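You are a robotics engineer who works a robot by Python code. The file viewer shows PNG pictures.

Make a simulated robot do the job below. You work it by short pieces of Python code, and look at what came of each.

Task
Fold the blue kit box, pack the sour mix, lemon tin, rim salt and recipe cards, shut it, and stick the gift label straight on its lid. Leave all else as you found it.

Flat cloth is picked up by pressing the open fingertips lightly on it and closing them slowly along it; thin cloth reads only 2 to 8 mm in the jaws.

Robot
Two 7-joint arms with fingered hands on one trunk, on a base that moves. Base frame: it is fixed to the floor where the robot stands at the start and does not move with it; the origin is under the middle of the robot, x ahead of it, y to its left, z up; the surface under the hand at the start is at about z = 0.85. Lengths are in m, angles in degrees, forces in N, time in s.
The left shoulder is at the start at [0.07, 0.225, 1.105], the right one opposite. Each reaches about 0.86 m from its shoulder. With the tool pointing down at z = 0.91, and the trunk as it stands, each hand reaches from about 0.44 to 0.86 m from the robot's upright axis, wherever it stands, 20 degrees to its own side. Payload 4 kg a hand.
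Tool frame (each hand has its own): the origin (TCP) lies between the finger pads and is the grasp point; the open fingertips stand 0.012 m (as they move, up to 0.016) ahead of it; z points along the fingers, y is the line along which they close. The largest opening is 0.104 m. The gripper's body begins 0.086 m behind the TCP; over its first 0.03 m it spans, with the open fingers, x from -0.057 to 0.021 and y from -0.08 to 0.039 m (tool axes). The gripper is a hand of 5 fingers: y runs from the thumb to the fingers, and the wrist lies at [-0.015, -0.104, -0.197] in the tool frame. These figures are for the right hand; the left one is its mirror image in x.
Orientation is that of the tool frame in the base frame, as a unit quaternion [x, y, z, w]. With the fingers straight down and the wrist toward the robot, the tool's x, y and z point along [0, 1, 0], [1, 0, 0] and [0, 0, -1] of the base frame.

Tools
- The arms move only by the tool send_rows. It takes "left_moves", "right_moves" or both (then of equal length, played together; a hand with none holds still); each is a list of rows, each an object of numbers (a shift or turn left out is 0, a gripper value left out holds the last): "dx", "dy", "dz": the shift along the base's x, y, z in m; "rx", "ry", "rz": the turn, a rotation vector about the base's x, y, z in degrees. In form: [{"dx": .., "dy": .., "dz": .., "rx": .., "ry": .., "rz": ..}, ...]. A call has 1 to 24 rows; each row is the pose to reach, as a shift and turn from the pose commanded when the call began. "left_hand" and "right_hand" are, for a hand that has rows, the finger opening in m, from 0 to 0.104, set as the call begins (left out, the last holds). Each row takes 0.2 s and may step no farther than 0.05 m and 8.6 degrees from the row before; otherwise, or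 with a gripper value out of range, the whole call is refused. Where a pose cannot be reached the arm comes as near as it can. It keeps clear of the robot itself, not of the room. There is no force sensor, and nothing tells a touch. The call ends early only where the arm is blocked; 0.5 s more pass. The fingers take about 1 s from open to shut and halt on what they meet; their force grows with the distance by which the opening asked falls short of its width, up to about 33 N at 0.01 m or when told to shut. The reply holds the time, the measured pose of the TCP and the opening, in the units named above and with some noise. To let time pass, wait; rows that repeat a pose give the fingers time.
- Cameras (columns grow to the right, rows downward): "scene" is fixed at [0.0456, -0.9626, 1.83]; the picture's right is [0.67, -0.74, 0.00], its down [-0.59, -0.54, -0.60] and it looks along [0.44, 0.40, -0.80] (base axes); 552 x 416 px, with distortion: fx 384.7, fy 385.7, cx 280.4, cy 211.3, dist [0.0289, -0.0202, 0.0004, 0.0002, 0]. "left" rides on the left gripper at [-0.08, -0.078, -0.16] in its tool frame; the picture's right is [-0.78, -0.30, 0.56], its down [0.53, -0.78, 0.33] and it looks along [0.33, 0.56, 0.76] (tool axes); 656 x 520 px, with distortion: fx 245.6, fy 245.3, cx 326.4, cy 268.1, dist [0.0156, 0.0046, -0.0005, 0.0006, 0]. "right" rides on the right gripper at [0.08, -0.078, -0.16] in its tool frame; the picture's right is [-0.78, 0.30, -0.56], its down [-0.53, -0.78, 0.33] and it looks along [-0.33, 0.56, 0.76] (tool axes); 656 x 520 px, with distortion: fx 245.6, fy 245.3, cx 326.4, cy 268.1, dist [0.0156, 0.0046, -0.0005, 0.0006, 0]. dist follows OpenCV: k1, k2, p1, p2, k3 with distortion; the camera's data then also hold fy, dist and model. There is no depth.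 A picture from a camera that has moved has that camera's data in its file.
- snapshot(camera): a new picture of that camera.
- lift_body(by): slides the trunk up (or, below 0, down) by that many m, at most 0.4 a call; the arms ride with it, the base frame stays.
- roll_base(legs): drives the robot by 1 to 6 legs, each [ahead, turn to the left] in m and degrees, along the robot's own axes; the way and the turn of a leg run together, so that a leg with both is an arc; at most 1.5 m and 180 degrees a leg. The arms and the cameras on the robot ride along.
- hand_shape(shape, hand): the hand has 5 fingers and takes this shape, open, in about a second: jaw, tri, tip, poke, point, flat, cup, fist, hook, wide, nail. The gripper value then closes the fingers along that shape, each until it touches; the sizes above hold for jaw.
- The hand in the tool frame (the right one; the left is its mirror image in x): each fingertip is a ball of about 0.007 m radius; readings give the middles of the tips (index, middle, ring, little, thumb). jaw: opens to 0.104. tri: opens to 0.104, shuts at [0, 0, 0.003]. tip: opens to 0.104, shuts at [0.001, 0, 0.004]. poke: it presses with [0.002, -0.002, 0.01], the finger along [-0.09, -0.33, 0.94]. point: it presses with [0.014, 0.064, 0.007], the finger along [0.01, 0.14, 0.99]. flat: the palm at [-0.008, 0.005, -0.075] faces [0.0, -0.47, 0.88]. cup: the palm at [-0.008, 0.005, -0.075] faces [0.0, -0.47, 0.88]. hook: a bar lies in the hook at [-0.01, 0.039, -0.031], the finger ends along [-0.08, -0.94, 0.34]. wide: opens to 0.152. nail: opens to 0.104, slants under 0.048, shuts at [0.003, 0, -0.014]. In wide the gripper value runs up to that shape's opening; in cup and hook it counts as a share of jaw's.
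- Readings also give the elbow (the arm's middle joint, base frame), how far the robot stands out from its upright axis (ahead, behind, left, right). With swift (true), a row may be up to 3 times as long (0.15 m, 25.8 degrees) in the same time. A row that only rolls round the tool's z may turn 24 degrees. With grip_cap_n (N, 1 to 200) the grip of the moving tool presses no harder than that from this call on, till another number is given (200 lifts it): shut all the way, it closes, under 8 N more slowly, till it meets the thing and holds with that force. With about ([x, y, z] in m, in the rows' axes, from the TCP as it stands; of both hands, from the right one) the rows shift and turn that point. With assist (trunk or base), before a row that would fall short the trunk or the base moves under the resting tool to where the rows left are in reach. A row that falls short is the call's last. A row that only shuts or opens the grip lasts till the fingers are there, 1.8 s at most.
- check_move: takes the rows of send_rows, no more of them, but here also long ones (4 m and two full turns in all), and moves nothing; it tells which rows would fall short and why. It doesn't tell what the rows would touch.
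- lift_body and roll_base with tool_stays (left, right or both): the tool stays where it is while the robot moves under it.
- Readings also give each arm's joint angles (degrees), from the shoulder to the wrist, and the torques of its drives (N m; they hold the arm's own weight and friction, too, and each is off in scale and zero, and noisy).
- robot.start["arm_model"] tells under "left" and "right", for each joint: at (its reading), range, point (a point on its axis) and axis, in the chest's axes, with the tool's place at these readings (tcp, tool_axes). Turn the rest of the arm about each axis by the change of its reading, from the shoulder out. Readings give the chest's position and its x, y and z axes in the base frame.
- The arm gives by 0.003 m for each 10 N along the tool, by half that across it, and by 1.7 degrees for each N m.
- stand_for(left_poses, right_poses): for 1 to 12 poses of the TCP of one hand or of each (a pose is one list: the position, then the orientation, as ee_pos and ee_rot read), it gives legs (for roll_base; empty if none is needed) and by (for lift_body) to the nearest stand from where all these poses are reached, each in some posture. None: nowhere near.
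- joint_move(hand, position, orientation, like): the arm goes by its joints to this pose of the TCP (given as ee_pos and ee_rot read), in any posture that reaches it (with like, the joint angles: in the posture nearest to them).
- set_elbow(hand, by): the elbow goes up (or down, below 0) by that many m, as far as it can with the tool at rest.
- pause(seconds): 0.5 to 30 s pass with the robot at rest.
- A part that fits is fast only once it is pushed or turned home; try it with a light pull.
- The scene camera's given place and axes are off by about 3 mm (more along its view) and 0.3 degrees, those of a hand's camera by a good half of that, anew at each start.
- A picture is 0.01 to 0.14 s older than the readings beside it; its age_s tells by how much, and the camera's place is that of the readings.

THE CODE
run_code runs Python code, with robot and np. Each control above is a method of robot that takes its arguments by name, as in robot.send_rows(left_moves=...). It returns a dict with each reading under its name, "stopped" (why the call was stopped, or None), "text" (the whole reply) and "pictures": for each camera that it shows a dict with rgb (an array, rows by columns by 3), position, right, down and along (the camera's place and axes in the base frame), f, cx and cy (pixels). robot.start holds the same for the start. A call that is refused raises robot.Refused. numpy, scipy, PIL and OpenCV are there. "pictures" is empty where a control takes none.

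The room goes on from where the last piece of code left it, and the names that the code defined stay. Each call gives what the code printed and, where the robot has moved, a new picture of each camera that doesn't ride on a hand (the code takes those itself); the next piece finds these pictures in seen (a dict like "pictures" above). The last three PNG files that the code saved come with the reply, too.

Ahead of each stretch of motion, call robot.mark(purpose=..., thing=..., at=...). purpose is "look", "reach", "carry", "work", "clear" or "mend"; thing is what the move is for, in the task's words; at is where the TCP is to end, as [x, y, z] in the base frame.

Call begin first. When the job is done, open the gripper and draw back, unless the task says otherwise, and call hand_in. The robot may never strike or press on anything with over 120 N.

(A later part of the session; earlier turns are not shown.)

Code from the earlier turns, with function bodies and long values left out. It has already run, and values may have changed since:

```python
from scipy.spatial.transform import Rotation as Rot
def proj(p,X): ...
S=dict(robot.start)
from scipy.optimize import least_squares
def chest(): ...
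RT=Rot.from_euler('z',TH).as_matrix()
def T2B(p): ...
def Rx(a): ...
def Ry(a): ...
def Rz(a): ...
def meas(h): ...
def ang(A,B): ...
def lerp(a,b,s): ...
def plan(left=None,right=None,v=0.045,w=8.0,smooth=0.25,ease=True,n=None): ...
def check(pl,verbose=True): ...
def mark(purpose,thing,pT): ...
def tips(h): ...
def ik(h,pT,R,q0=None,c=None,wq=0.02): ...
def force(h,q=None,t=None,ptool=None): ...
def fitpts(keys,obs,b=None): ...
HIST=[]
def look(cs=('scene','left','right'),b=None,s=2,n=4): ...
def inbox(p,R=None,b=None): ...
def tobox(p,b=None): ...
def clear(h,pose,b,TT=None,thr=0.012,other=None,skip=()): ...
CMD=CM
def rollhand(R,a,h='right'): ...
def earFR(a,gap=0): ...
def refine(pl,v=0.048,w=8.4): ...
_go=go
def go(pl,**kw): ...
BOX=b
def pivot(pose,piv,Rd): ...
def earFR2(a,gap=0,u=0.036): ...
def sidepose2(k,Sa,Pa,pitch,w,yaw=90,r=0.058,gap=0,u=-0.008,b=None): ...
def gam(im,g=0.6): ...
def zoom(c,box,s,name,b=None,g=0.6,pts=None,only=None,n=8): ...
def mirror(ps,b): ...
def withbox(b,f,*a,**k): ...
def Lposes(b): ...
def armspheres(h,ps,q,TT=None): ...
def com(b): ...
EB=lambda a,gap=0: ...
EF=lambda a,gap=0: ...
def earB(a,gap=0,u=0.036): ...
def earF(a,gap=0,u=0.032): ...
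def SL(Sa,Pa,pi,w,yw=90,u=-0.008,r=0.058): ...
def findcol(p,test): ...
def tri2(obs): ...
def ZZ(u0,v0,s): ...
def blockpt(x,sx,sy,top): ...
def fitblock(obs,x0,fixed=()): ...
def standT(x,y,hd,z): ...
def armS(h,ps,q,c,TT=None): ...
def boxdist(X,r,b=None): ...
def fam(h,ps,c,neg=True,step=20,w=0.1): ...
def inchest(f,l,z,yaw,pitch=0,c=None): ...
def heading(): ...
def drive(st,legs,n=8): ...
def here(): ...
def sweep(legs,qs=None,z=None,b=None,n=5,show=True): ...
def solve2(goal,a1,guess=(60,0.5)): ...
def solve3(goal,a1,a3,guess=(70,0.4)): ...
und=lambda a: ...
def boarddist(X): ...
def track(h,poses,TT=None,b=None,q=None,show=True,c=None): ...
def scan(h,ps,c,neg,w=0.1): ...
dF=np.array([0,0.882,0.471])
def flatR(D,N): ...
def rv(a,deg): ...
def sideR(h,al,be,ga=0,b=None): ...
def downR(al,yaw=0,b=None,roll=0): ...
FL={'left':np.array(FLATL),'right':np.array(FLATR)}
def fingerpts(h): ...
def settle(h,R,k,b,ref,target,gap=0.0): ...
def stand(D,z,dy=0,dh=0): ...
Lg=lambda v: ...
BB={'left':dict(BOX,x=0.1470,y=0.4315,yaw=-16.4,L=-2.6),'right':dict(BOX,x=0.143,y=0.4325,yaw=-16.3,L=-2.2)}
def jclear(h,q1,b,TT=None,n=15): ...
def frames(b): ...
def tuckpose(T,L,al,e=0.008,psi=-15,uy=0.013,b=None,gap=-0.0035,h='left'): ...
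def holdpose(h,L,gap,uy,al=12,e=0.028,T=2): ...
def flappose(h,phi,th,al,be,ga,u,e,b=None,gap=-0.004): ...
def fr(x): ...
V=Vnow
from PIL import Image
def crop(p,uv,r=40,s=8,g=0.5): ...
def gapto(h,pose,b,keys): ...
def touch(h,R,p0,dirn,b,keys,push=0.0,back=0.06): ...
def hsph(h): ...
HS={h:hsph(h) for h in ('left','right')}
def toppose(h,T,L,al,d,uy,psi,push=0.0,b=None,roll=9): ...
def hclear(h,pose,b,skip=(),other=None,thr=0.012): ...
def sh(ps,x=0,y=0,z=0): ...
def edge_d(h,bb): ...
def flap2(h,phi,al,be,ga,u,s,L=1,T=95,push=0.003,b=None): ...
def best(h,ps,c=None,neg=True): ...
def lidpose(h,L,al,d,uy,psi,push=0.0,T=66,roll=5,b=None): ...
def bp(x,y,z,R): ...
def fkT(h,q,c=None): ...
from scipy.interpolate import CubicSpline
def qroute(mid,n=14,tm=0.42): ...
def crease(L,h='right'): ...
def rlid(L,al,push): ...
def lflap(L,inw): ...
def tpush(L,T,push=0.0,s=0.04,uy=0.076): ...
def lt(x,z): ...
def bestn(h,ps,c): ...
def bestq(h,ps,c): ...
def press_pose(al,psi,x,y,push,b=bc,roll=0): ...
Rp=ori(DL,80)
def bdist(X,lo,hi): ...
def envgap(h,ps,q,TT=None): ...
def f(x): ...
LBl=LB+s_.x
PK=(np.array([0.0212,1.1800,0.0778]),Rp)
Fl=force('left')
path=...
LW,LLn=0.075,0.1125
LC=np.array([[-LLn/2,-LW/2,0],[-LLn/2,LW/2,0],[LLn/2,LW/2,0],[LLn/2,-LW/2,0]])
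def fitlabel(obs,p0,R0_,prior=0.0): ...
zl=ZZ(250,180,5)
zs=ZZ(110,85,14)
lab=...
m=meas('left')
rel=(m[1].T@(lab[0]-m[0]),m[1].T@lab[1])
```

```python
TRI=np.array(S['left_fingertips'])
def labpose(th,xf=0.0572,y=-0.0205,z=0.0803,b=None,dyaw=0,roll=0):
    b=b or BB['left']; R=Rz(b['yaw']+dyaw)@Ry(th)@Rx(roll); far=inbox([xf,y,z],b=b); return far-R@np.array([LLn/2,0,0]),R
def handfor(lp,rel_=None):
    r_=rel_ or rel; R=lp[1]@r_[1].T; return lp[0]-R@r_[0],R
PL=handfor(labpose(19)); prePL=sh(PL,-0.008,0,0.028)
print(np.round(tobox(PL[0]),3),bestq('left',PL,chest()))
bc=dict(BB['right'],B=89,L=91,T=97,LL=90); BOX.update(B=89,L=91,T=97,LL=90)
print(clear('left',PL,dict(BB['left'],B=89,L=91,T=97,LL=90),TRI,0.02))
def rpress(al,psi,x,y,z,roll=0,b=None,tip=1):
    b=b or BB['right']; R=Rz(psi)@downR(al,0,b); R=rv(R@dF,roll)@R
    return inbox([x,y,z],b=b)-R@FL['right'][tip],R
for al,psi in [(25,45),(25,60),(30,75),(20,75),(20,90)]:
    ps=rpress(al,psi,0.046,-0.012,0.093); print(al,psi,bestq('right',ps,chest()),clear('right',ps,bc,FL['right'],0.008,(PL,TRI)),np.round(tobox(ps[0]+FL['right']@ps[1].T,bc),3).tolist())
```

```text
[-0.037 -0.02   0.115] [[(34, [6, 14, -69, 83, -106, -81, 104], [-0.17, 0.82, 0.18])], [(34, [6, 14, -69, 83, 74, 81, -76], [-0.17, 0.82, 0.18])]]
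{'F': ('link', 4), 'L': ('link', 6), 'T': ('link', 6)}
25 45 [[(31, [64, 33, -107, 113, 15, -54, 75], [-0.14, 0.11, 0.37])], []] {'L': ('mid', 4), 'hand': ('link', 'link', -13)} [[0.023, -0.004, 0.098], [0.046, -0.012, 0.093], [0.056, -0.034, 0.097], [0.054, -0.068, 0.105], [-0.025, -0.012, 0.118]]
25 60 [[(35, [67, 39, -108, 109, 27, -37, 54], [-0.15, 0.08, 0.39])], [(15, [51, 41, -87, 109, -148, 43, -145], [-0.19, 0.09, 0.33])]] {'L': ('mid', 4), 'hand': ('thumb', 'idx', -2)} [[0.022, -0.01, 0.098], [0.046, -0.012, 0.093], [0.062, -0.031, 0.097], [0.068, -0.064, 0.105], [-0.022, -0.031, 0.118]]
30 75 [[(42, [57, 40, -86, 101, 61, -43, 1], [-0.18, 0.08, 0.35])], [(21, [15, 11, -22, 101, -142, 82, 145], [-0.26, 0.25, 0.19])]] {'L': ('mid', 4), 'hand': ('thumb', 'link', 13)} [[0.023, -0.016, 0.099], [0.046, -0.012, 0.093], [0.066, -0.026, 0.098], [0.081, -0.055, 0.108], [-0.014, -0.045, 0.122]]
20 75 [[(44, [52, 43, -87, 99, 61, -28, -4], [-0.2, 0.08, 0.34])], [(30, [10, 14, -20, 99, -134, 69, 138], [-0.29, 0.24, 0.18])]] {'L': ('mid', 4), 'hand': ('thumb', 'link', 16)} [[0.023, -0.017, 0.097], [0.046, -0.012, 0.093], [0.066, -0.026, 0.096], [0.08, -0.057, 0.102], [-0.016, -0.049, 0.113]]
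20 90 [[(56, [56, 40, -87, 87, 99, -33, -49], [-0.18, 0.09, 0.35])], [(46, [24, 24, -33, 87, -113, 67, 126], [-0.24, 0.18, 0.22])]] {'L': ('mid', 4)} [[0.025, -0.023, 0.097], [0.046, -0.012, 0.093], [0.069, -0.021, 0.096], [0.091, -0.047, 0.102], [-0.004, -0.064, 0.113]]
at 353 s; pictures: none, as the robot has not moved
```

```python
PL=handfor(labpose(22)); prePL=sh(PL,-0.008,0,0.028)
RP=rpress(38,86,0.047,-0.024,0.0925,roll=-16,tip=0)
print(np.round(tobox(RP[0]+FL['right']@RP[1].T,bc),3).tolist(),bestq('right',RP,chest()),clear('right',RP,bc,FL['right'],0.008,(PL,TRI)))
preRP=sh(RP,0,-0.035,0.035)
cl=CMD['left']; c=CMD['right']; cands=[]
for w1,w2 in [((-0.01,1.10,0.17),(0.0,0.80,0.19)),((0.02,1.08,0.18),(0.07,0.82,0.20))]:
  for s1,s2,dp,ro in [(0.15,0.6,0,0),(0.05,0.4,0,0),(0.3,0.85,0,0),(0.2,0.6,15,0),(0.2,0.6,0,-25),(0.2,0.6,20,-25),(0.2,0.6,0,25)]:
    def mod(R,k): return rv(R[:,2],ro*k)@rv(R[:,0],dp*k)@R
    wL=[(cl[0]+[-0.004,-0.012,0.03],cl[1]),(np.array(w1),mod(lerp(cl,prePL,s1)[1],0.5)),(np.array(w2),mod(lerp(cl,prePL,s2)[1],1)),sh(prePL,-0.012,0.06,0.02),prePL]
    pL=plan(left=wL,v=0.045,w=7.5)['left']; n=len(pL)
    wR=[sh(c,0,0,0.02),sh(lerp(c,preRP,0.35),0,-0.02,0.04),preRP]
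    pr=plan(right=wR,v=0.04,w=7.5)['right']; pR=[c]*(n-len(pr)-2)+pr+[pr[-1]]*2
    t=check({'left':pL,'right':pR},False)['text'].split('\n')[0]; cands.append({'left':pL,'right':pR})
    print(len(cands)-1,w2,s1,s2,dp,ro,n,len(pr),t[:150])
```

```text
[[0.047, -0.024, 0.092], [0.068, -0.013, 0.09], [0.09, -0.018, 0.101], [0.111, -0.039, 0.119], [0.017, -0.061, 0.115]] [[(51, [62, 35, -86, 92, 67, -51, -28], [-0.15, 0.1, 0.37])], [(33, [38, 27, -50, 92, -128, 71, 138], [-0.19, 0.15, 0.27])]] {'L': ('mid', 1)}
0 (0.0, 0.8, 0.19) 0.15 0.6 0 0 18 12 left hand would fall short: row 7, 8, 9, 10, 11, 12, 13, 14, 15, 16, 17, 18 (row 7: the arm would meet the robot's body; short by 0.028 m and 1.0 degr
1 (0.0, 0.8, 0.19) 0.05 0.4 0 0 18 12 left hand would fall short: row 7, 8, 9, 10, 11, 12, 13, 14, 15, 16, 17, 18 (row 7: the arm would meet the robot's body; short by 0.019 m and 1.0 degr
2 (0.0, 0.8, 0.19) 0.3 0.85 0 0 18 12 left hand would fall short: row 7, 8, 9, 10, 11, 12, 13, 14, 15, 16, 17, 18 (row 7: the arm would meet the robot's body; short by 0.038 m and 2.0 degr
3 (0.0, 0.8, 0.19) 0.2 0.6 15 0 18 12 left hand would fall short: row 7, 8, 9, 10, 11, 12, 13, 14, 15, 16, 17, 18 (row 7: the arm would meet the robot's body; short by 0.023 m and 1.0 degr
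4 (0.0, 0.8, 0.19) 0.2 0.6 0 -25 18 12 left hand would fall short: row 7, 8, 9, 10, 11, 12, 13, 14, 15, 16, 17, 18 (row 7: the arm would meet the robot's body; short by 0.017 m and 1.0 degr
5 (0.0, 0.8, 0.19) 0.2 0.6 20 -25 18 12 left hand would fall short: row 8, 9, 10, 11, 12, 13, 14, 15, 16, 17, 18 (row 8: the arm would meet the robot's body; short by 0.04 m and 2.0 degrees;
6 (0.0, 0.8, 0.19) 0.2 0.6 0 25 18 12 left hand would fall short: row 9, 10, 11, 12, 13, 14, 15, 16, 17, 18 (row 9: the arm would meet the robot's body; short by 0.005 m and 0.0 degrees; t
7 (0.07, 0.82, 0.2) 0.15 0.6 0 0 18 12 left hand would fall short: row 8, 9, 10, 11, 12, 13, 14, 15, 16, 17, 18 (row 8: the arm would meet the robot's body; short by 0.034 m and 2.0 degrees
8 (0.07, 0.82, 0.2) 0.05 0.4 0 0 18 12 left hand would fall short: row 8, 9, 10, 11, 12, 13, 14, 15, 16, 17, 18 (row 8: the arm would meet the robot's body; short by 0.025 m and 1.0 degrees
9 (0.07, 0.82, 0.2) 0.3 0.85 0 0 18 12 left hand would fall short: row 10, 11, 12, 13, 14, 15, 16, 17, 18 (row 10: the arm would meet the robot's body; short by 0.044 m and 2.0 degrees; the
10 (0.07, 0.82, 0.2) 0.2 0.6 15 0 18 12 left hand would fall short: row 8, 9, 10, 11, 12, 13, 14, 15, 16, 17, 18 (row 8: the arm would meet the robot's body; short by 0.021 m and 1.0 degrees
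11 (0.07, 0.82, 0.2) 0.2 0.6 0 -25 18 12 left hand would fall short: row 8, 9, 10, 11, 12, 13, 14, 15, 16, 17, 18 (row 8: the arm would meet the robot's body; short by 0.023 m and 1.0 degrees
12 (0.07, 0.82, 0.2) 0.2 0.6 20 -25 18 12 left hand would fall short: row 9, 10, 11, 12, 13, 14, 15, 16, 17, 18 (row 9: the arm would meet the robot's body; short by 0.044 m and 2.0 degrees; t
13 (0.07, 0.82, 0.2) 0.2 0.6 0 25 18 12 left hand would fall short: row 11, 12, 13, 14, 15, 16, 17, 18 (row 11: the arm would meet the robot's body; short by 0.031 m and 1.0 degrees; the las
at 353 s; pictures: scene
```

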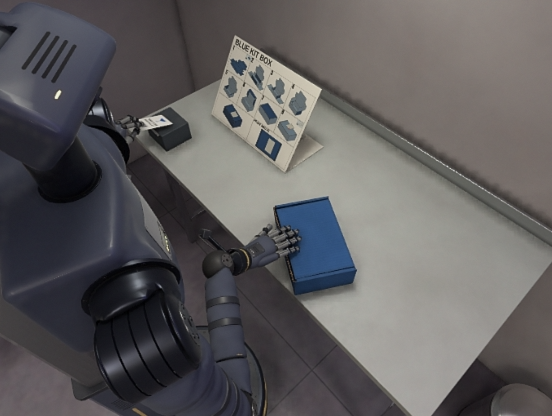

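```python
q0=np.array(S['left_joint angles']); qE=ik('left',*prePL,q0=[6,14,-69,83,74,81,-76])[0]; print(np.round(qE))
e0=CMD['left'][0]-fkT('left',q0)[0]
LCh=rel[0]+LC@rel[1].T
def labgap(ps):
    X=ps[0]+LCh@ps[1].T; Xb=tobox(X,BOX)
    return min(bdist(X,[0.042,1.12,0],[0.15,1.24,0.078]).min(),bdist(X,[0,0,-0.04],[0.66,1.34,0]).min(),boarddist(X).min(),bdist(Xb,[-0.088,-0.128,0],[0.085,0.128,0.082]).min())
rng=np.random.default_rng(1); out=[]
for it in range(400):
    mid=np.array([rng.uniform(-25,25),rng.uniform(5,45),rng.uniform(-25,30),rng.uniform(85,125),rng.uniform(70,140),rng.uniform(-15,15),rng.uniform(-125,-65)]); tm=rng.uniform(0.4,0.6)
    cs=CubicSpline([0,tm,1],np.array([q0,mid,qE]),bc_type='natural'); ts=np.linspace(0,1,25)[1:]
    ps=[fkT('left',cs(t)) for t in ts]; ps=[(p+e0*(1-t),R) for (p,R),t in zip(ps,ts)]
    g=min(labgap(x) for x in ps[2:-1])
    if g<0.025 or min(labgap(x) for x in ps[:2])<0.004: continue
    allp=[CMD['left']]+ps
    cost=sum(max(np.linalg.norm(a[0]-b_[0])/0.045,ang(a[1],b_[1])/7.5) for a,b_ in zip(allp[:-1],allp[1:]))
    out.append((cost,g,mid,tm,ps,cs))
out.sort(key=lambda x:x[0]); print(len(out))
good=[]
for cost,g,mid,tm,ps,cs in out[:14]:
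    pL=plan(left=ps,v=0.045,w=7.5,smooth=0.0)['left'] if False else plan(left=ps[1::2],v=0.045,w=7.5)['left']; n=len(pL)
    pR=[c]*(n-len(pr)-2)+pr+[pr[-1]]*2
    t=check({'left':pL,'right':pR},False)['text'].split('\n')[0]
    print('%.1f %.3f'%(cost,g),np.round(mid).astype(int),n,'zmax %.2f'%max(p[0][2] for p in ps),t[:120])
    if 'every row' in t: good.append({'left':pL,'right':pR})
```

```text
[  5.  17. -68.  94.  78.  77. -85.]
110
20.8 0.037 [-21  19  11 122  76  -1 -68] 22 zmax 0.30 left hand would fall short: row 16, 17, 18, 19, 20, 21, 22 (row 16: the arm would meet the robot's body; short by 0.033 
21.1 0.029 [-17  23  28 110 105  -1 -70] 23 zmax 0.28 every row is in reach
21.3 0.036 [ -9  26  -5 120  85   2 -78] 23 zmax 0.30 every row is in reach
21.4 0.025 [  -7   11    4  114  114  -14 -103] 23 zmax 0.28 every row is in reach
21.5 0.045 [-13  18   7 125  91  -1 -87] 23 zmax 0.34 every row is in reach
22.1 0.029 [ -3   9   5 110 111 -13 -88] 24 zmax 0.29 every row is in reach
22.2 0.038 [ -8  13  22 115 110   4 -73] 24 zmax 0.33 every row is in reach
22.2 0.041 [-12  14  29 121 107 -13 -89] 24 zmax 0.36 every row is in reach
22.5 0.034 [ -18   38   13  116   83    9 -114] 24 zmax 0.33 left hand would fall short: row 17, 18, 19, 20, 21, 22, 23, 24 (row 17: the arm would meet the robot's body; short by 0.
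22.9 0.039 [ -7  19   2 123  80   1 -86] 25 zmax 0.36 every row is in reach
23.2 0.031 [ -12   11   28  124  125   -6 -114] 25 zmax 0.39 every row is in reach
23.4 0.034 [  -2    5   13  120  130   11 -113] 25 zmax 0.37 every row is in reach
24.0 0.034 [  -2   35    1  119   98   -6 -123] 26 zmax 0.38 left hand would fall short: row 19, 20, 21, 22, 23, 24 (row 19: the arm would meet the robot's body; short by 0.03 m and
24.0 0.028 [  1  35   1 114 116 -12 -96] 26 zmax 0.36 every row is in reach
at 353 s; pictures: scene
```

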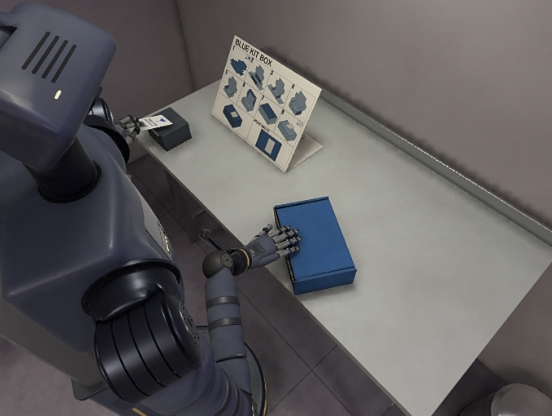

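```python
pl=good[1]; q=None; ok=True
for i,(a,b_) in enumerate(zip(pl['left'],pl['right'])):
    q=ik('left',*a,q)[0]; e=envgap('left',a,q,TRI); e.pop('label'); cx=clear('left',a,bc,TRI,0.015,(b_,FL['right'])); cr_=hclear('right',b_,bc,thr=0.008) if b_ is not c else {}
    Xl=a[0]+LCh@a[1].T; Xr=b_[0]+HS['right'][:,:3]@b_[1].T; dl=(np.linalg.norm(Xl[:,None]-Xr[None],axis=-1)-HS['right'][:,3]).min()
    print(i,np.round(a[0],2),e,cx,cr_,'label %.3f %.3f'%(labgap(a),dl))
ext={'left':pl['left']+[PL],'right':pl['right']+[lerp(preRP,RP,0.9)]}; print(check(ext,False)['text'].split('\n')[0])
```

```text
0 [0.02 1.17 0.12] {'disp': 34, 'table': 99, 'board': 275} {} {} label 0.009 0.505
1 [0.06 1.15 0.14] {'disp': 38, 'table': 113, 'board': 250} {} {} label 0.023 0.497
2 [0.09 1.13 0.16] {'disp': 52, 'table': 118, 'board': 227} {} {} label 0.055 0.489
3 [0.13 1.11 0.17] {'disp': 72, 'table': 124, 'board': 206} {} {} label 0.089 0.481
4 [0.16 1.08 0.19] {'disp': 79, 'table': 131, 'board': 187} {} {} label 0.090 0.465
5 [0.19 1.05 0.2 ] {'disp': 92, 'table': 145, 'board': 170} {} {} label 0.073 0.444
6 [0.21 1.01 0.22] {'disp': 105, 'table': 163, 'board': 157} {} {} label 0.060 0.422
7 [0.23 0.98 0.23] {'disp': 126, 'table': 176, 'board': 147} {} {} label 0.049 0.400
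8 [0.24 0.94 0.24] {'disp': 152, 'table': 186, 'board': 140} {} {} label 0.042 0.377
9 [0.26 0.9  0.25] {'disp': 181, 'table': 192, 'board': 136} {} {'L': ('mid', 7)} label 0.039 0.352
10 [0.26 0.86 0.27] {'disp': 209, 'table': 196, 'board': 136} {} {} label 0.039 0.326
11 [0.26 0.81 0.28] {'disp': 235, 'table': 197, 'board': 139} {} {} label 0.042 0.299
12 [0.26 0.77 0.28] {'disp': 261, 'table': 196, 'board': 145} {} {} label 0.051 0.271
13 [0.26 0.73 0.29] {'disp': 287, 'table': 194, 'board': 156} {} {} label 0.084 0.240
14 [0.25 0.68 0.29] {'disp': 315, 'table': 192, 'board': 178} {} {} label 0.127 0.208
15 [0.23 0.64 0.29] {'disp': 347, 'table': 189, 'board': 207} {} {} label 0.160 0.177
16 [0.22 0.6  0.28] {'disp': 387, 'table': 183, 'board': 236} {} {} label 0.157 0.147
17 [0.2  0.57 0.26] {'disp': 426, 'table': 169, 'board': 263} {} {} label 0.142 0.113
18 [0.18 0.54 0.24] {'disp': 461, 'table': 145, 'board': 285} {} {} label 0.117 0.078
19 [0.15 0.52 0.21] {'disp': 489, 'table': 125, 'board': 306} {} {} label 0.086 0.043
20 [0.13 0.5  0.18] {'disp': 493, 'table': 116, 'board': 326} {} {} label 0.055 0.014
21 [0.1  0.49 0.16] {'disp': 494, 'table': 112, 'board': 340} {} {} label 0.035 0.005
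22 [0.09 0.49 0.15] {'disp': 495, 'table': 107, 'board': 347} {} {} label 0.026 0.014
every row is in reach
at 353 s; pictures: scene
```

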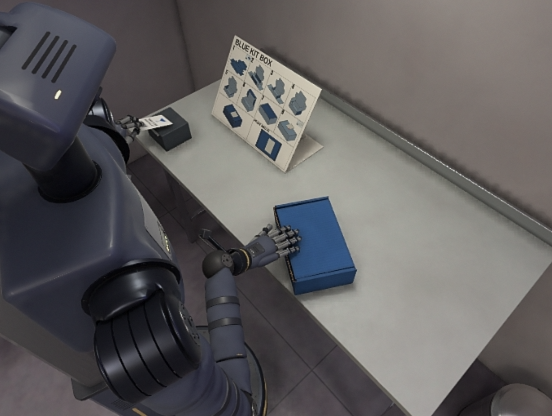

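```python
preRP=sh(RP,0,-0.07,0.028)
wR=[sh(c,0,0,0.02),sh(lerp(c,preRP,0.35),0,-0.02,0.035),preRP]; pr=plan(right=wR,v=0.04,w=7.5)['right']
opts=[]
for gi in (0,1,2):
  for dx,dz in [(0.08,0.03),(0.06,0.02),(0.04,0.02),(0.04,0.0)]:
    src=good[gi]['left']; n=len(src); bump=np.sin(np.pi*np.linspace(0,1,n+1)[1:])**1.3
    ps=[(p-np.array([dx,0,dz])*k,R) for (p,R),k in zip(src,bump)]
    pR=[c]*(n-len(pr)-3)+pr+[pr[-1]]*3; cand=refine({'left':ps,'right':pR})
    t=check({'left':ps+[PL],'right':pR+[pR[-1]]},False)['text'].split('\n')[0]
    dl=min((np.linalg.norm((a[0]+LCh@a[1].T)[:,None]-(b_[0]+HS['right'][:,:3]@b_[1].T)[None],axis=-1)-HS['right'][:,3]).min() for a,b_ in zip(ps,pR))
    print(gi,dx,dz,len(cand['left']),'gap %.3f %.3f hand %.3f'%(min(labgap(a) for a in ps[:2]),min(labgap(a) for a in ps[3:-3]),dl),t[:90])
    opts.append((t,cand))
```

```text
0 0.08 0.03 23 gap 0.007 0.033 hand 0.029 left hand would fall short: row 15, 16, 17, 18, 19, 20, 21, 22, 23, 24 (row 15: the arm wo
0 0.06 0.02 23 gap 0.008 0.036 hand 0.029 left hand would fall short: row 15, 16, 17, 18, 19, 20, 21, 22, 23, 24 (row 15: the arm wo
0 0.04 0.02 23 gap 0.008 0.036 hand 0.029 left hand would fall short: row 15, 16, 17, 18, 19, 20, 21, 22, 23, 24 (row 15: the arm wo
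0 0.04 0.0 23 gap 0.009 0.042 hand 0.029 every row is in reach
1 0.08 0.03 23 gap 0.007 0.054 hand 0.029 left hand would fall short: row 18, 19, 20, 21, 22, 23, 24 (row 18: the arm would meet the
1 0.06 0.02 23 gap 0.008 0.064 hand 0.029 left hand would fall short: row 18, 19, 20, 21, 22, 23, 24 (row 18: the arm would meet the
1 0.04 0.02 23 gap 0.008 0.063 hand 0.029 left hand would fall short: row 18, 19, 20, 21, 22, 23, 24 (row 18: the arm would meet the
1 0.04 0.0 23 gap 0.009 0.073 hand 0.029 left hand would fall short: row 18, 19, 20, 21, 22, 23, 24 (row 18: the arm would meet the
2 0.08 0.03 23 gap 0.007 0.043 hand 0.023 left hand would fall short: row 19, 20, 21, 22, 23, 24 (row 19: the arm would meet the rob
2 0.06 0.02 23 gap 0.008 0.048 hand 0.025 left hand would fall short: row 19, 20, 21, 22, 23, 24 (row 19: the arm would meet the rob
2 0.04 0.02 23 gap 0.008 0.051 hand 0.025 left hand would fall short: row 19, 20, 21, 22, 23, 24 (row 19: the arm would meet the rob
2 0.04 0.0 23 gap 0.009 0.056 hand 0.025 every row is in reach
at 353 s; pictures: scene
```

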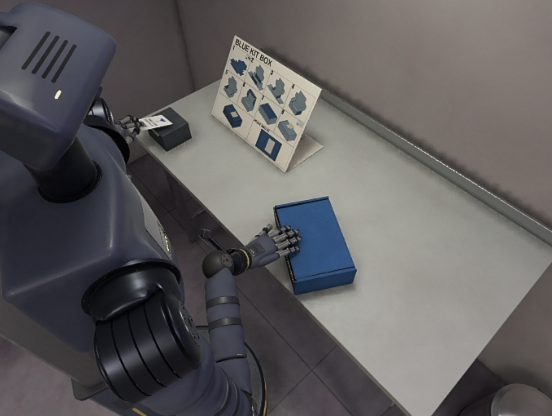

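```python
pl=opts[11][1]
mark('carry','gift label',PL[0])
go(pl)
look(cs=())
zoom('scene',(255,180,385,310),10,'scene.png',None,g=0.8)
zoom('left',(200,130,560,450),4 if False else 3,'left.png',None,g=0.6)
zoom('right',(100,130,500,450),3,'right.png',None,g=0.6)
print(np.round(S['left_fingertips'],4))
```

```text
left T [0.0881 0.489  0.1483] err mm [-0.7 -0.2  0.7] ang 0.2 w 0.0001 q [-8.0, 9.6, -51.2, 94.3, 62.4, 62.5, -79.2] tq [2.45, -2.05, -0.81, 5.93, -0.62, 0.41, -0.02]
right T [0.1112 0.2833 0.1178] err mm [2.9 0.2 0.4] ang 0.3 w 0.0959 q [59.9, 46.7, -79.5, 100.1, 71.7, -53.7, -34.8] tq [13.09, 1.91, 7.2, 2.89, 0.18, 0.59, 0.0]
[[-0.0087  0.0007  0.0034]
 [ 0.0084  0.0024  0.0029]
 [ 0.0258 -0.0038 -0.0654]
 [ 0.0371 -0.0049 -0.0702]
 [-0.0005 -0.0094  0.0018]]
at 358 s; pictures: scene, scene.png, left.png, right.png
```

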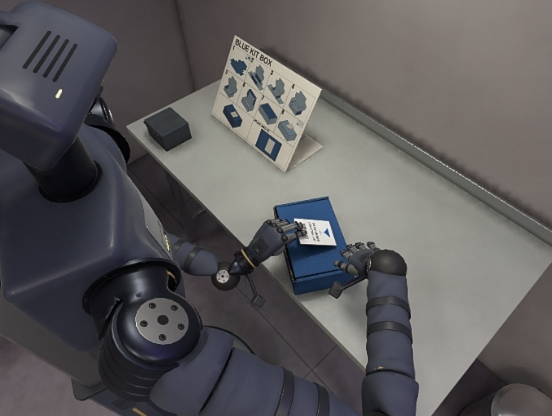

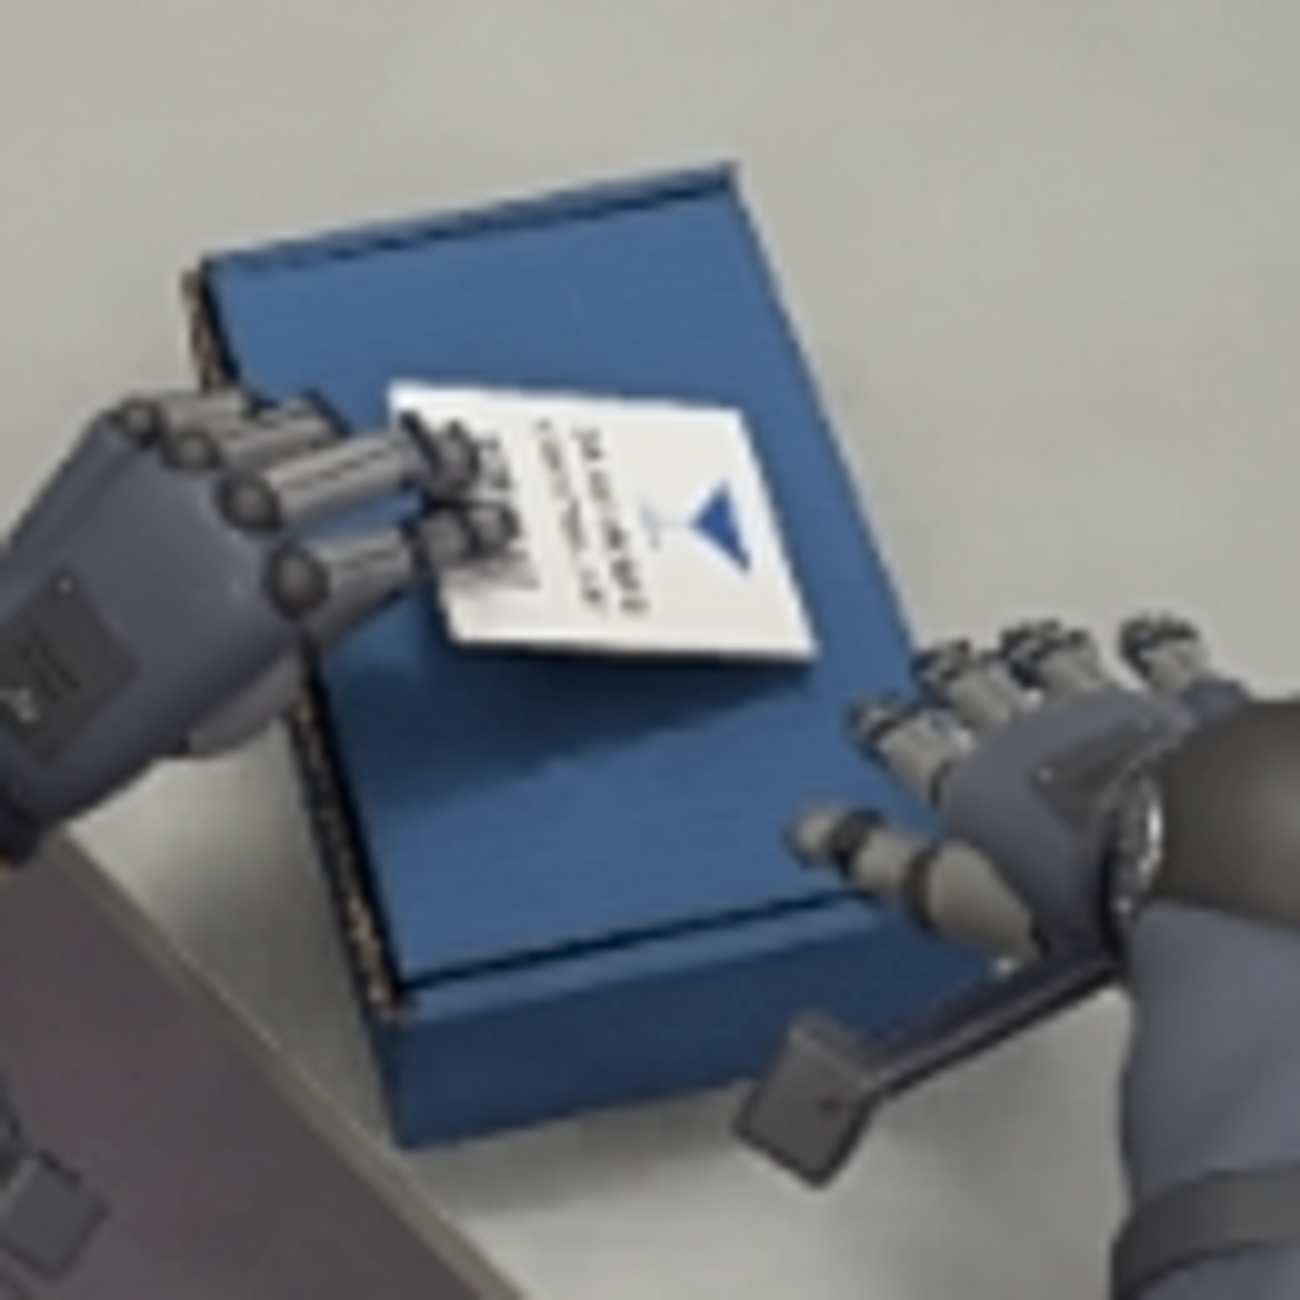

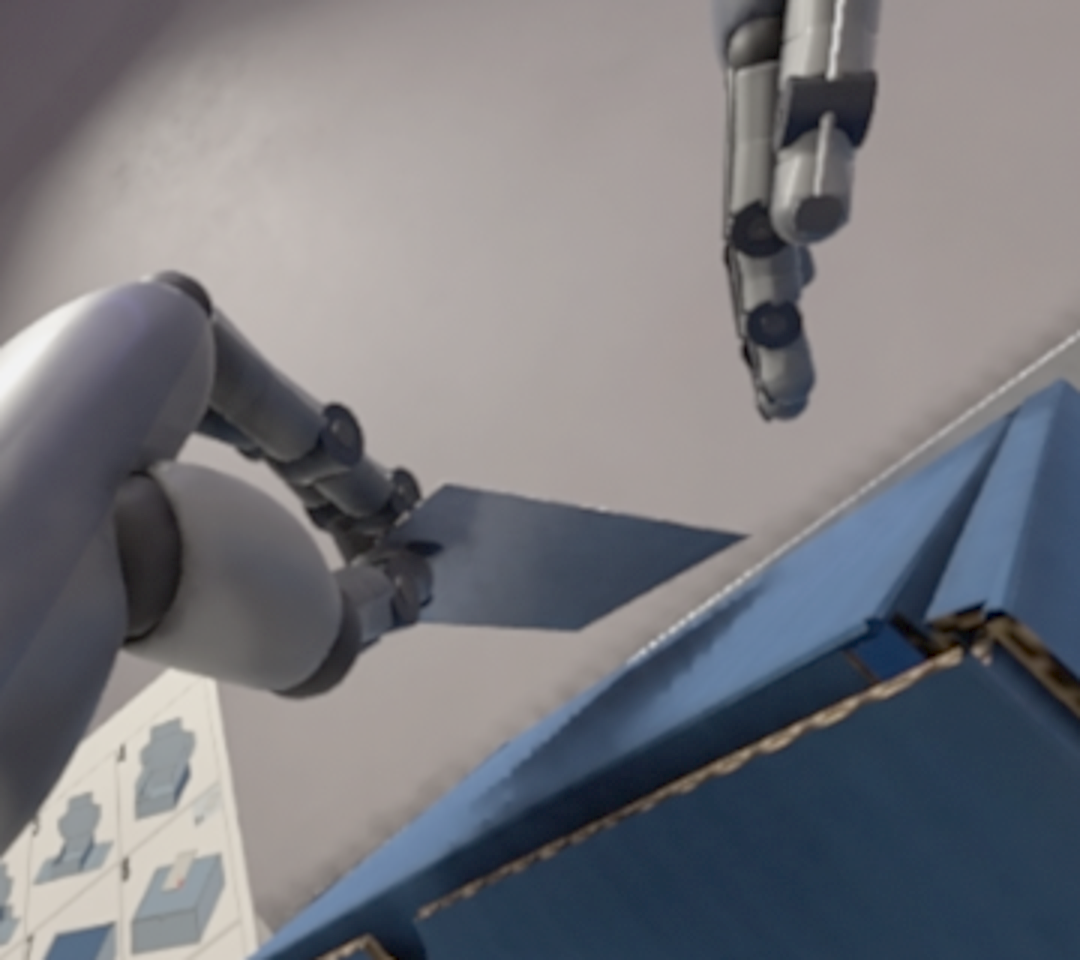

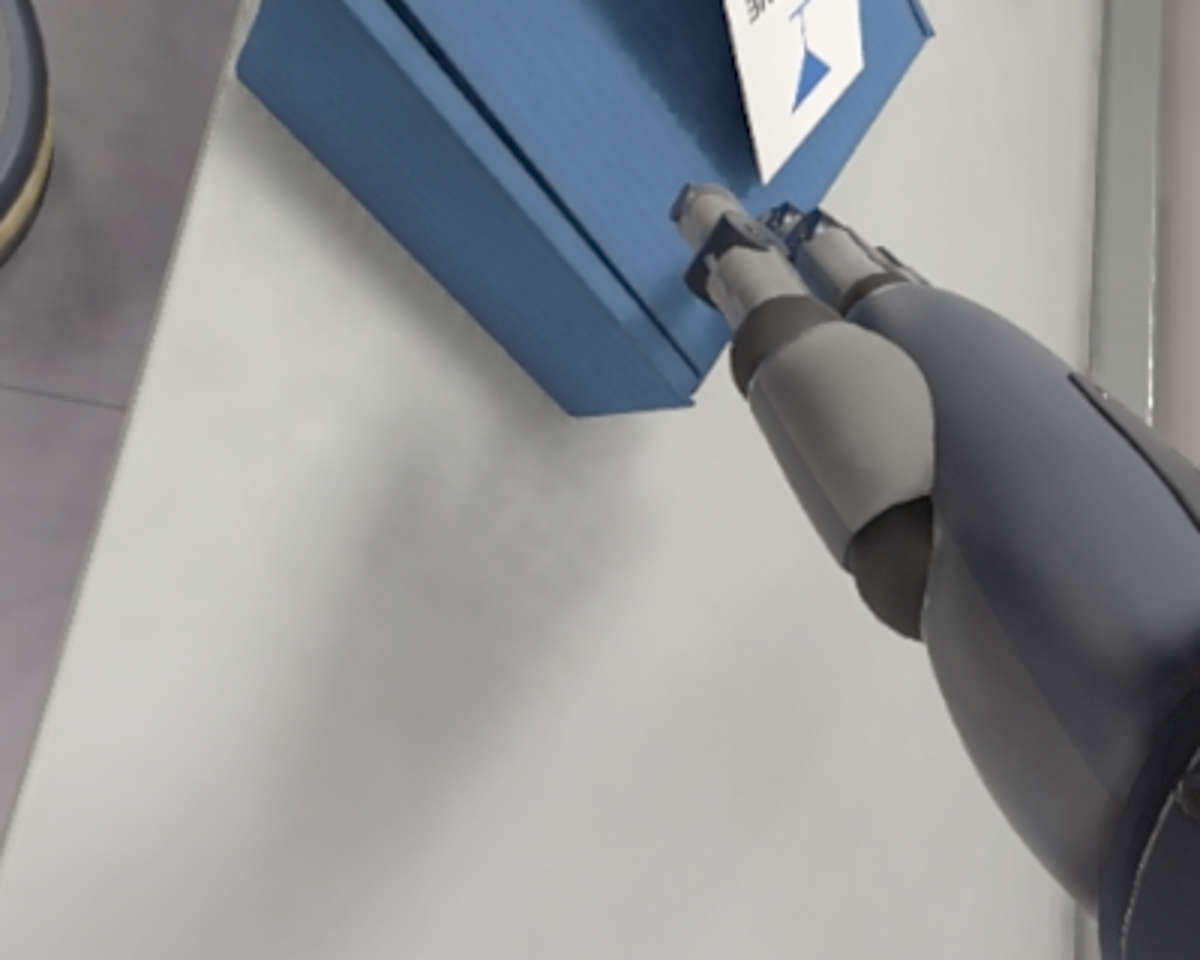

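```python
zs=ZZ(255,180,10); zl=ZZ(200,130,3); zr=ZZ(100,130,3)
b=dict(BOX,B=90,L=88.5)
bs=fitpts(['x','y','yaw'],[('scene','SL',0.0825,0.0798,zs(737,160)),('scene','SR',-0.0825,0,zs(403,1148)),('scene','SR',-0.0825,0.0798,zs(402,1020)),('scene','SL',-0.0825,0.0798,zs(203,260))],b)
br=fitpts(['x','y','yaw'],[('right','SR',0.0825,0.0798,zr(693,404)),('right','SR',0.0825,0,zr(575,417)),('right','SR',-0.0825,0,zr(237,75)),('right','SL',0.0825,0.0798,zr(933,35))],b)
bl=fitpts(['x','y','yaw','L'],[('left','SR',0.0825,0.0798,zl(1062,380)),('left','SR',-0.0825,0.0798,zl(1000,615)),('left','F',-0.011,0.0785,zl(420,915)),('left','F',0.011,0.0785,zl(365,940)),('left','L',-0.1145,0.16,zl(876,622))],b)
m=meas('left'); g0=(m[0]+m[1]@rel[0],m[1]@rel[1])
oS=[('scene',1,zs(388,380),1),('scene',2,zs(740,410),1),('scene',3,zs(818,660),1),('scene',0,zs(455,640),1)]
oL=[('left',0,zl(446,484),1),('left',3,zl(750,535),1),('left',2,zl(578,630),1)]
oR=[('right',3,zr(765,186),1),('right',2,zr(865,65),1)]
for nm,o in (('all',oS+oL+oR),('S+L',oS+oL),('S+R',oS+oR),('S',oS),('L',oL)):
    print(nm,end=' '); lb=fitlabel(o,*g0,0.005)
    if nm=='all': lab=lb
print(np.round(tobox(lab[0]+LC@lab[1].T,bs),4))
zoom('scene',(255,180,385,310),10,'scene.png',bs,g=0.8,pts=lab[0]+LC@lab[1].T,only=('L','SL','SR','F','PL','PR'))
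zoom('right',(60,0,460,330),3,'right.png',br,g=0.6,pts=lab[0]+LC@lab[1].T,only=('L','SL','SR','F','PL','PR'))
zoom('left',(200,130,656,520),3,'left.png',bl,g=0.6,pts=lab[0]+LC@lab[1].T,only=('L','SR','F','PR'))
```

```text
{'x': 0.1366, 'y': 0.4878, 'yaw': -29.4} [ 0.1  0.2 -0.5  0.3  0.5 -0.2 -0.2 -0.2]
{'x': 0.1338, 'y': 0.484, 'yaw': -29.4} [ 1.8  0.4 -0.5  0.4 -1.2 -0.6  2.  -0.3]
{'x': 0.1386, 'y': 0.4848, 'yaw': -29.4, 'L': 87.7} [-0.8  2.4  0.6  3.6  4.1  2.5  5.   2.6  0.4 -0.4]
all [0.1248 0.4718 0.1249] ypr [-27.8  25.9   6.5] [ 0.9  1.4  0.3  1.3 -0.2  0.3  0.6  0.6 -0.4  0.   1.7  0.1  0.8  0.5
  1.6 -2.1  1.3 -0.5]
S+L [0.1258 0.4724 0.1256] ypr [-27.4  25.6   6.8] [ 0.9  1.   0.4  0.6  0.  -0.3  0.8  0.3 -0.4  0.2  0.1  0.  -0.5  0.1]
S+R [0.1304 0.4765 0.1164] ypr [-27.1  25.    8.1] [ 1.   1.2  0.2  0.4 -0.4 -0.5  0.7  0.5  0.2 -1.6  0.   0.8]
S [0.1109 0.4623 0.1538] ypr [-27.1  26.8   7. ] [-0.  -0.1  0.1  0.1 -0.  -0.1  0.   0.1]
L [0.1279 0.4723 0.1257] ypr [-27.6  25.8   6.6] [-0.  0.  0. -0. -0.  0.]
[[-0.0538 -0.0585  0.1457]
 [-0.0522  0.0161  0.1533]
 [ 0.049   0.0189  0.1042]
 [ 0.0474 -0.0557  0.0966]]
at 358 s; pictures: scene.png, right.png, left.png
```

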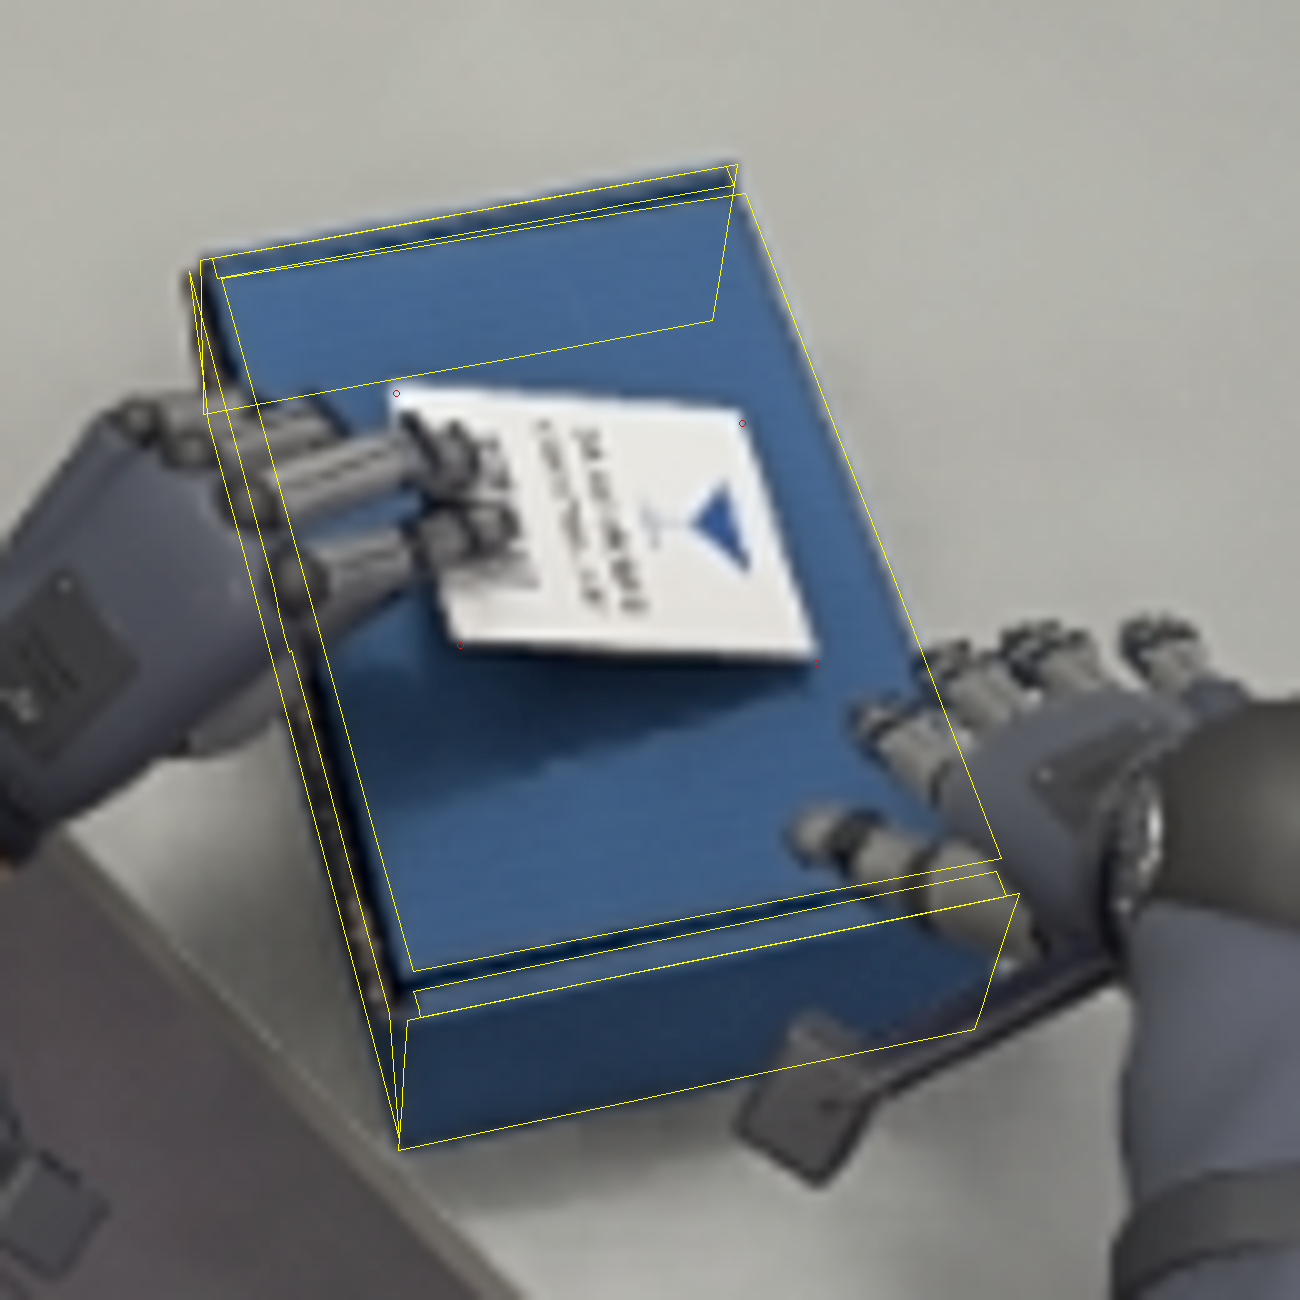

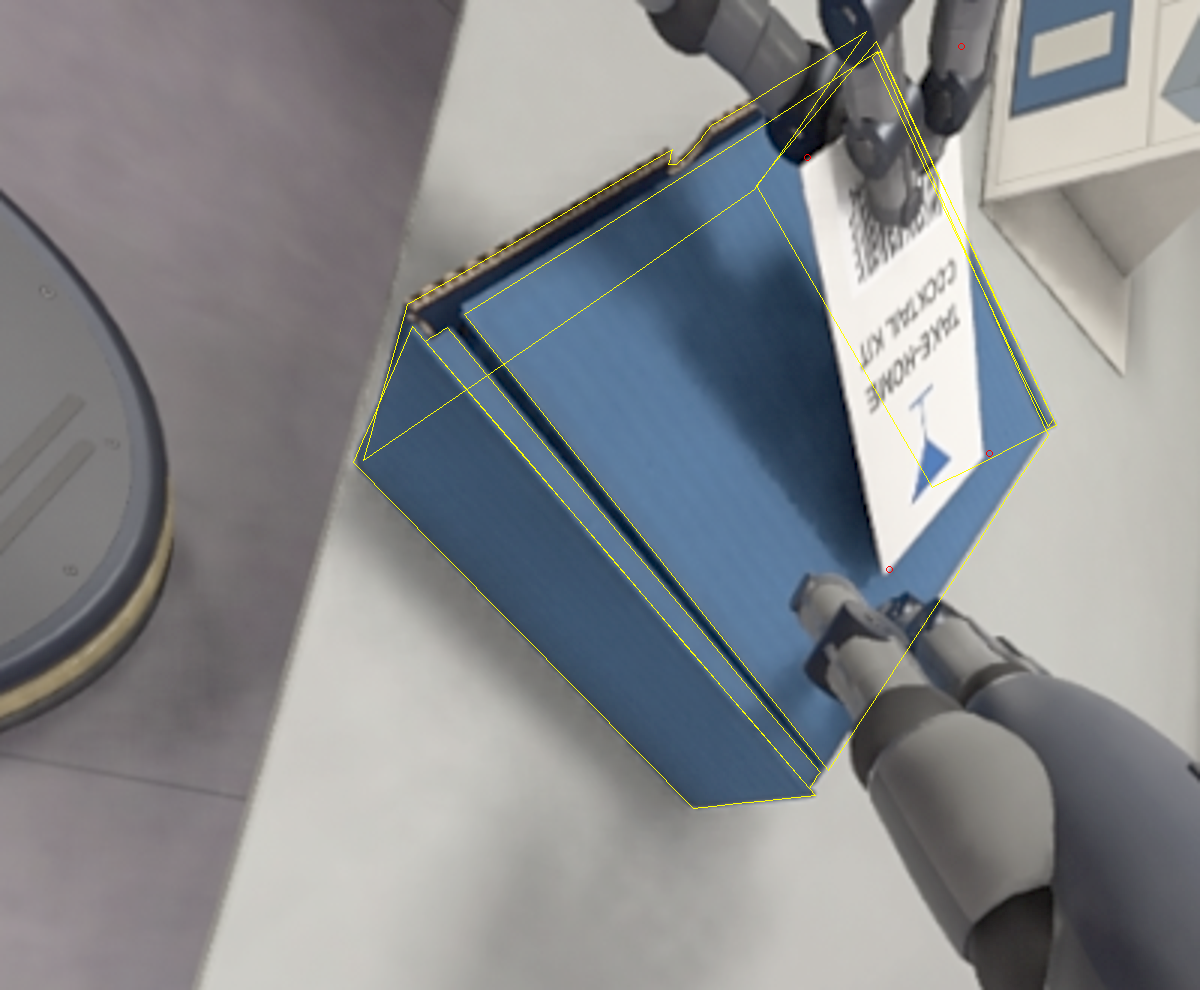

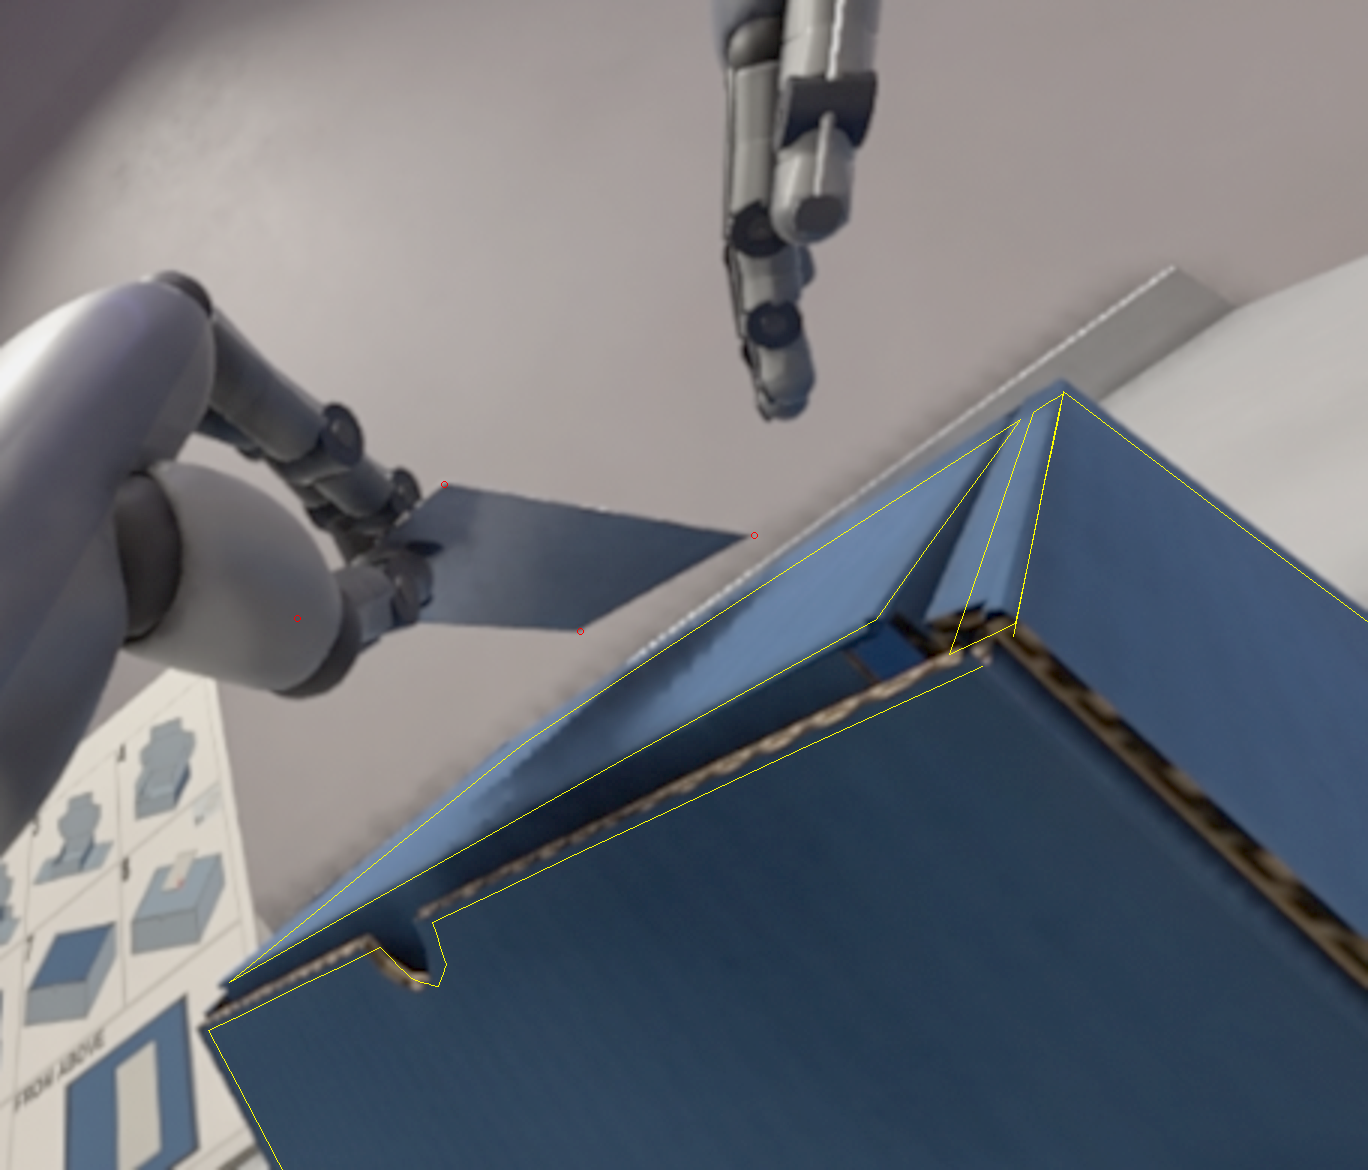

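```python
Pb=T2B(np.array([0.31,0.88,0.05])); nb=RT@np.array([-0.875,0,0.485]); cs_=[]
for i,(v,s,b_) in enumerate(HIST):
    for cam in ('left','right'):
        p=v[cam]; d=Pb-np.array(p['position']); D=np.linalg.norm(d)
        if d@np.array(p['along'])<0.05: continue
        uv=proj(p,Pb)
        if 40<uv[0]<616 and 40<uv[1]<480:
            sc=abs(d@nb)/D/D**2/(d@np.array(p['along'])/D)**3
            cs_.append((round(float(sc),1),i,cam,np.round(uv).astype(int).tolist()))
cs_.sort(reverse=True); print(cs_[:16])
W=Image.new('RGB',(1320,880)); seen_=[]; k=0
for x in cs_:
    if any(y[2]==x[2] and abs(y[1]-x[1])<2 for y in seen_): continue
    seen_.append(x); W.paste(crop(HIST[x[1]][0][x[2]],x[3],r=110,s=2,g=0.8),(440*(k%3),440*(k//3))); k+=1
    if k==6: break
print(seen_); W.save('a.png')
```

```text
[(14.9, 90, 'right', [68, 53]), (7.8, 48, 'right', [121, 445]), (6.2, 64, 'left', [601, 397]), (5.4, 54, 'left', [489, 144]), (5.4, 53, 'left', [488, 144]), (5.4, 52, 'left', [488, 144]), (5.4, 51, 'left', [488, 144]), (5.4, 50, 'left', [489, 144]), (5.4, 49, 'left', [488, 144]), (5.4, 48, 'left', [488, 144]), (5.2, 38, 'left', [87, 359]), (5.0, 36, 'left', [60, 450]), (3.8, 55, 'left', [545, 89]), (3.5, 58, 'right', [443, 103]), (3.5, 57, 'right', [443, 102]), (3.3, 59, 'left', [542, 319])]
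[(14.9, 90, 'right', [68, 53]), (7.8, 48, 'right', [121, 445]), (6.2, 64, 'left', [601, 397]), (5.4, 54, 'left', [489, 144]), (5.4, 52, 'left', [488, 144]), (5.4, 50, 'left', [489, 144])]
at 358 s; pictures: a.png
```

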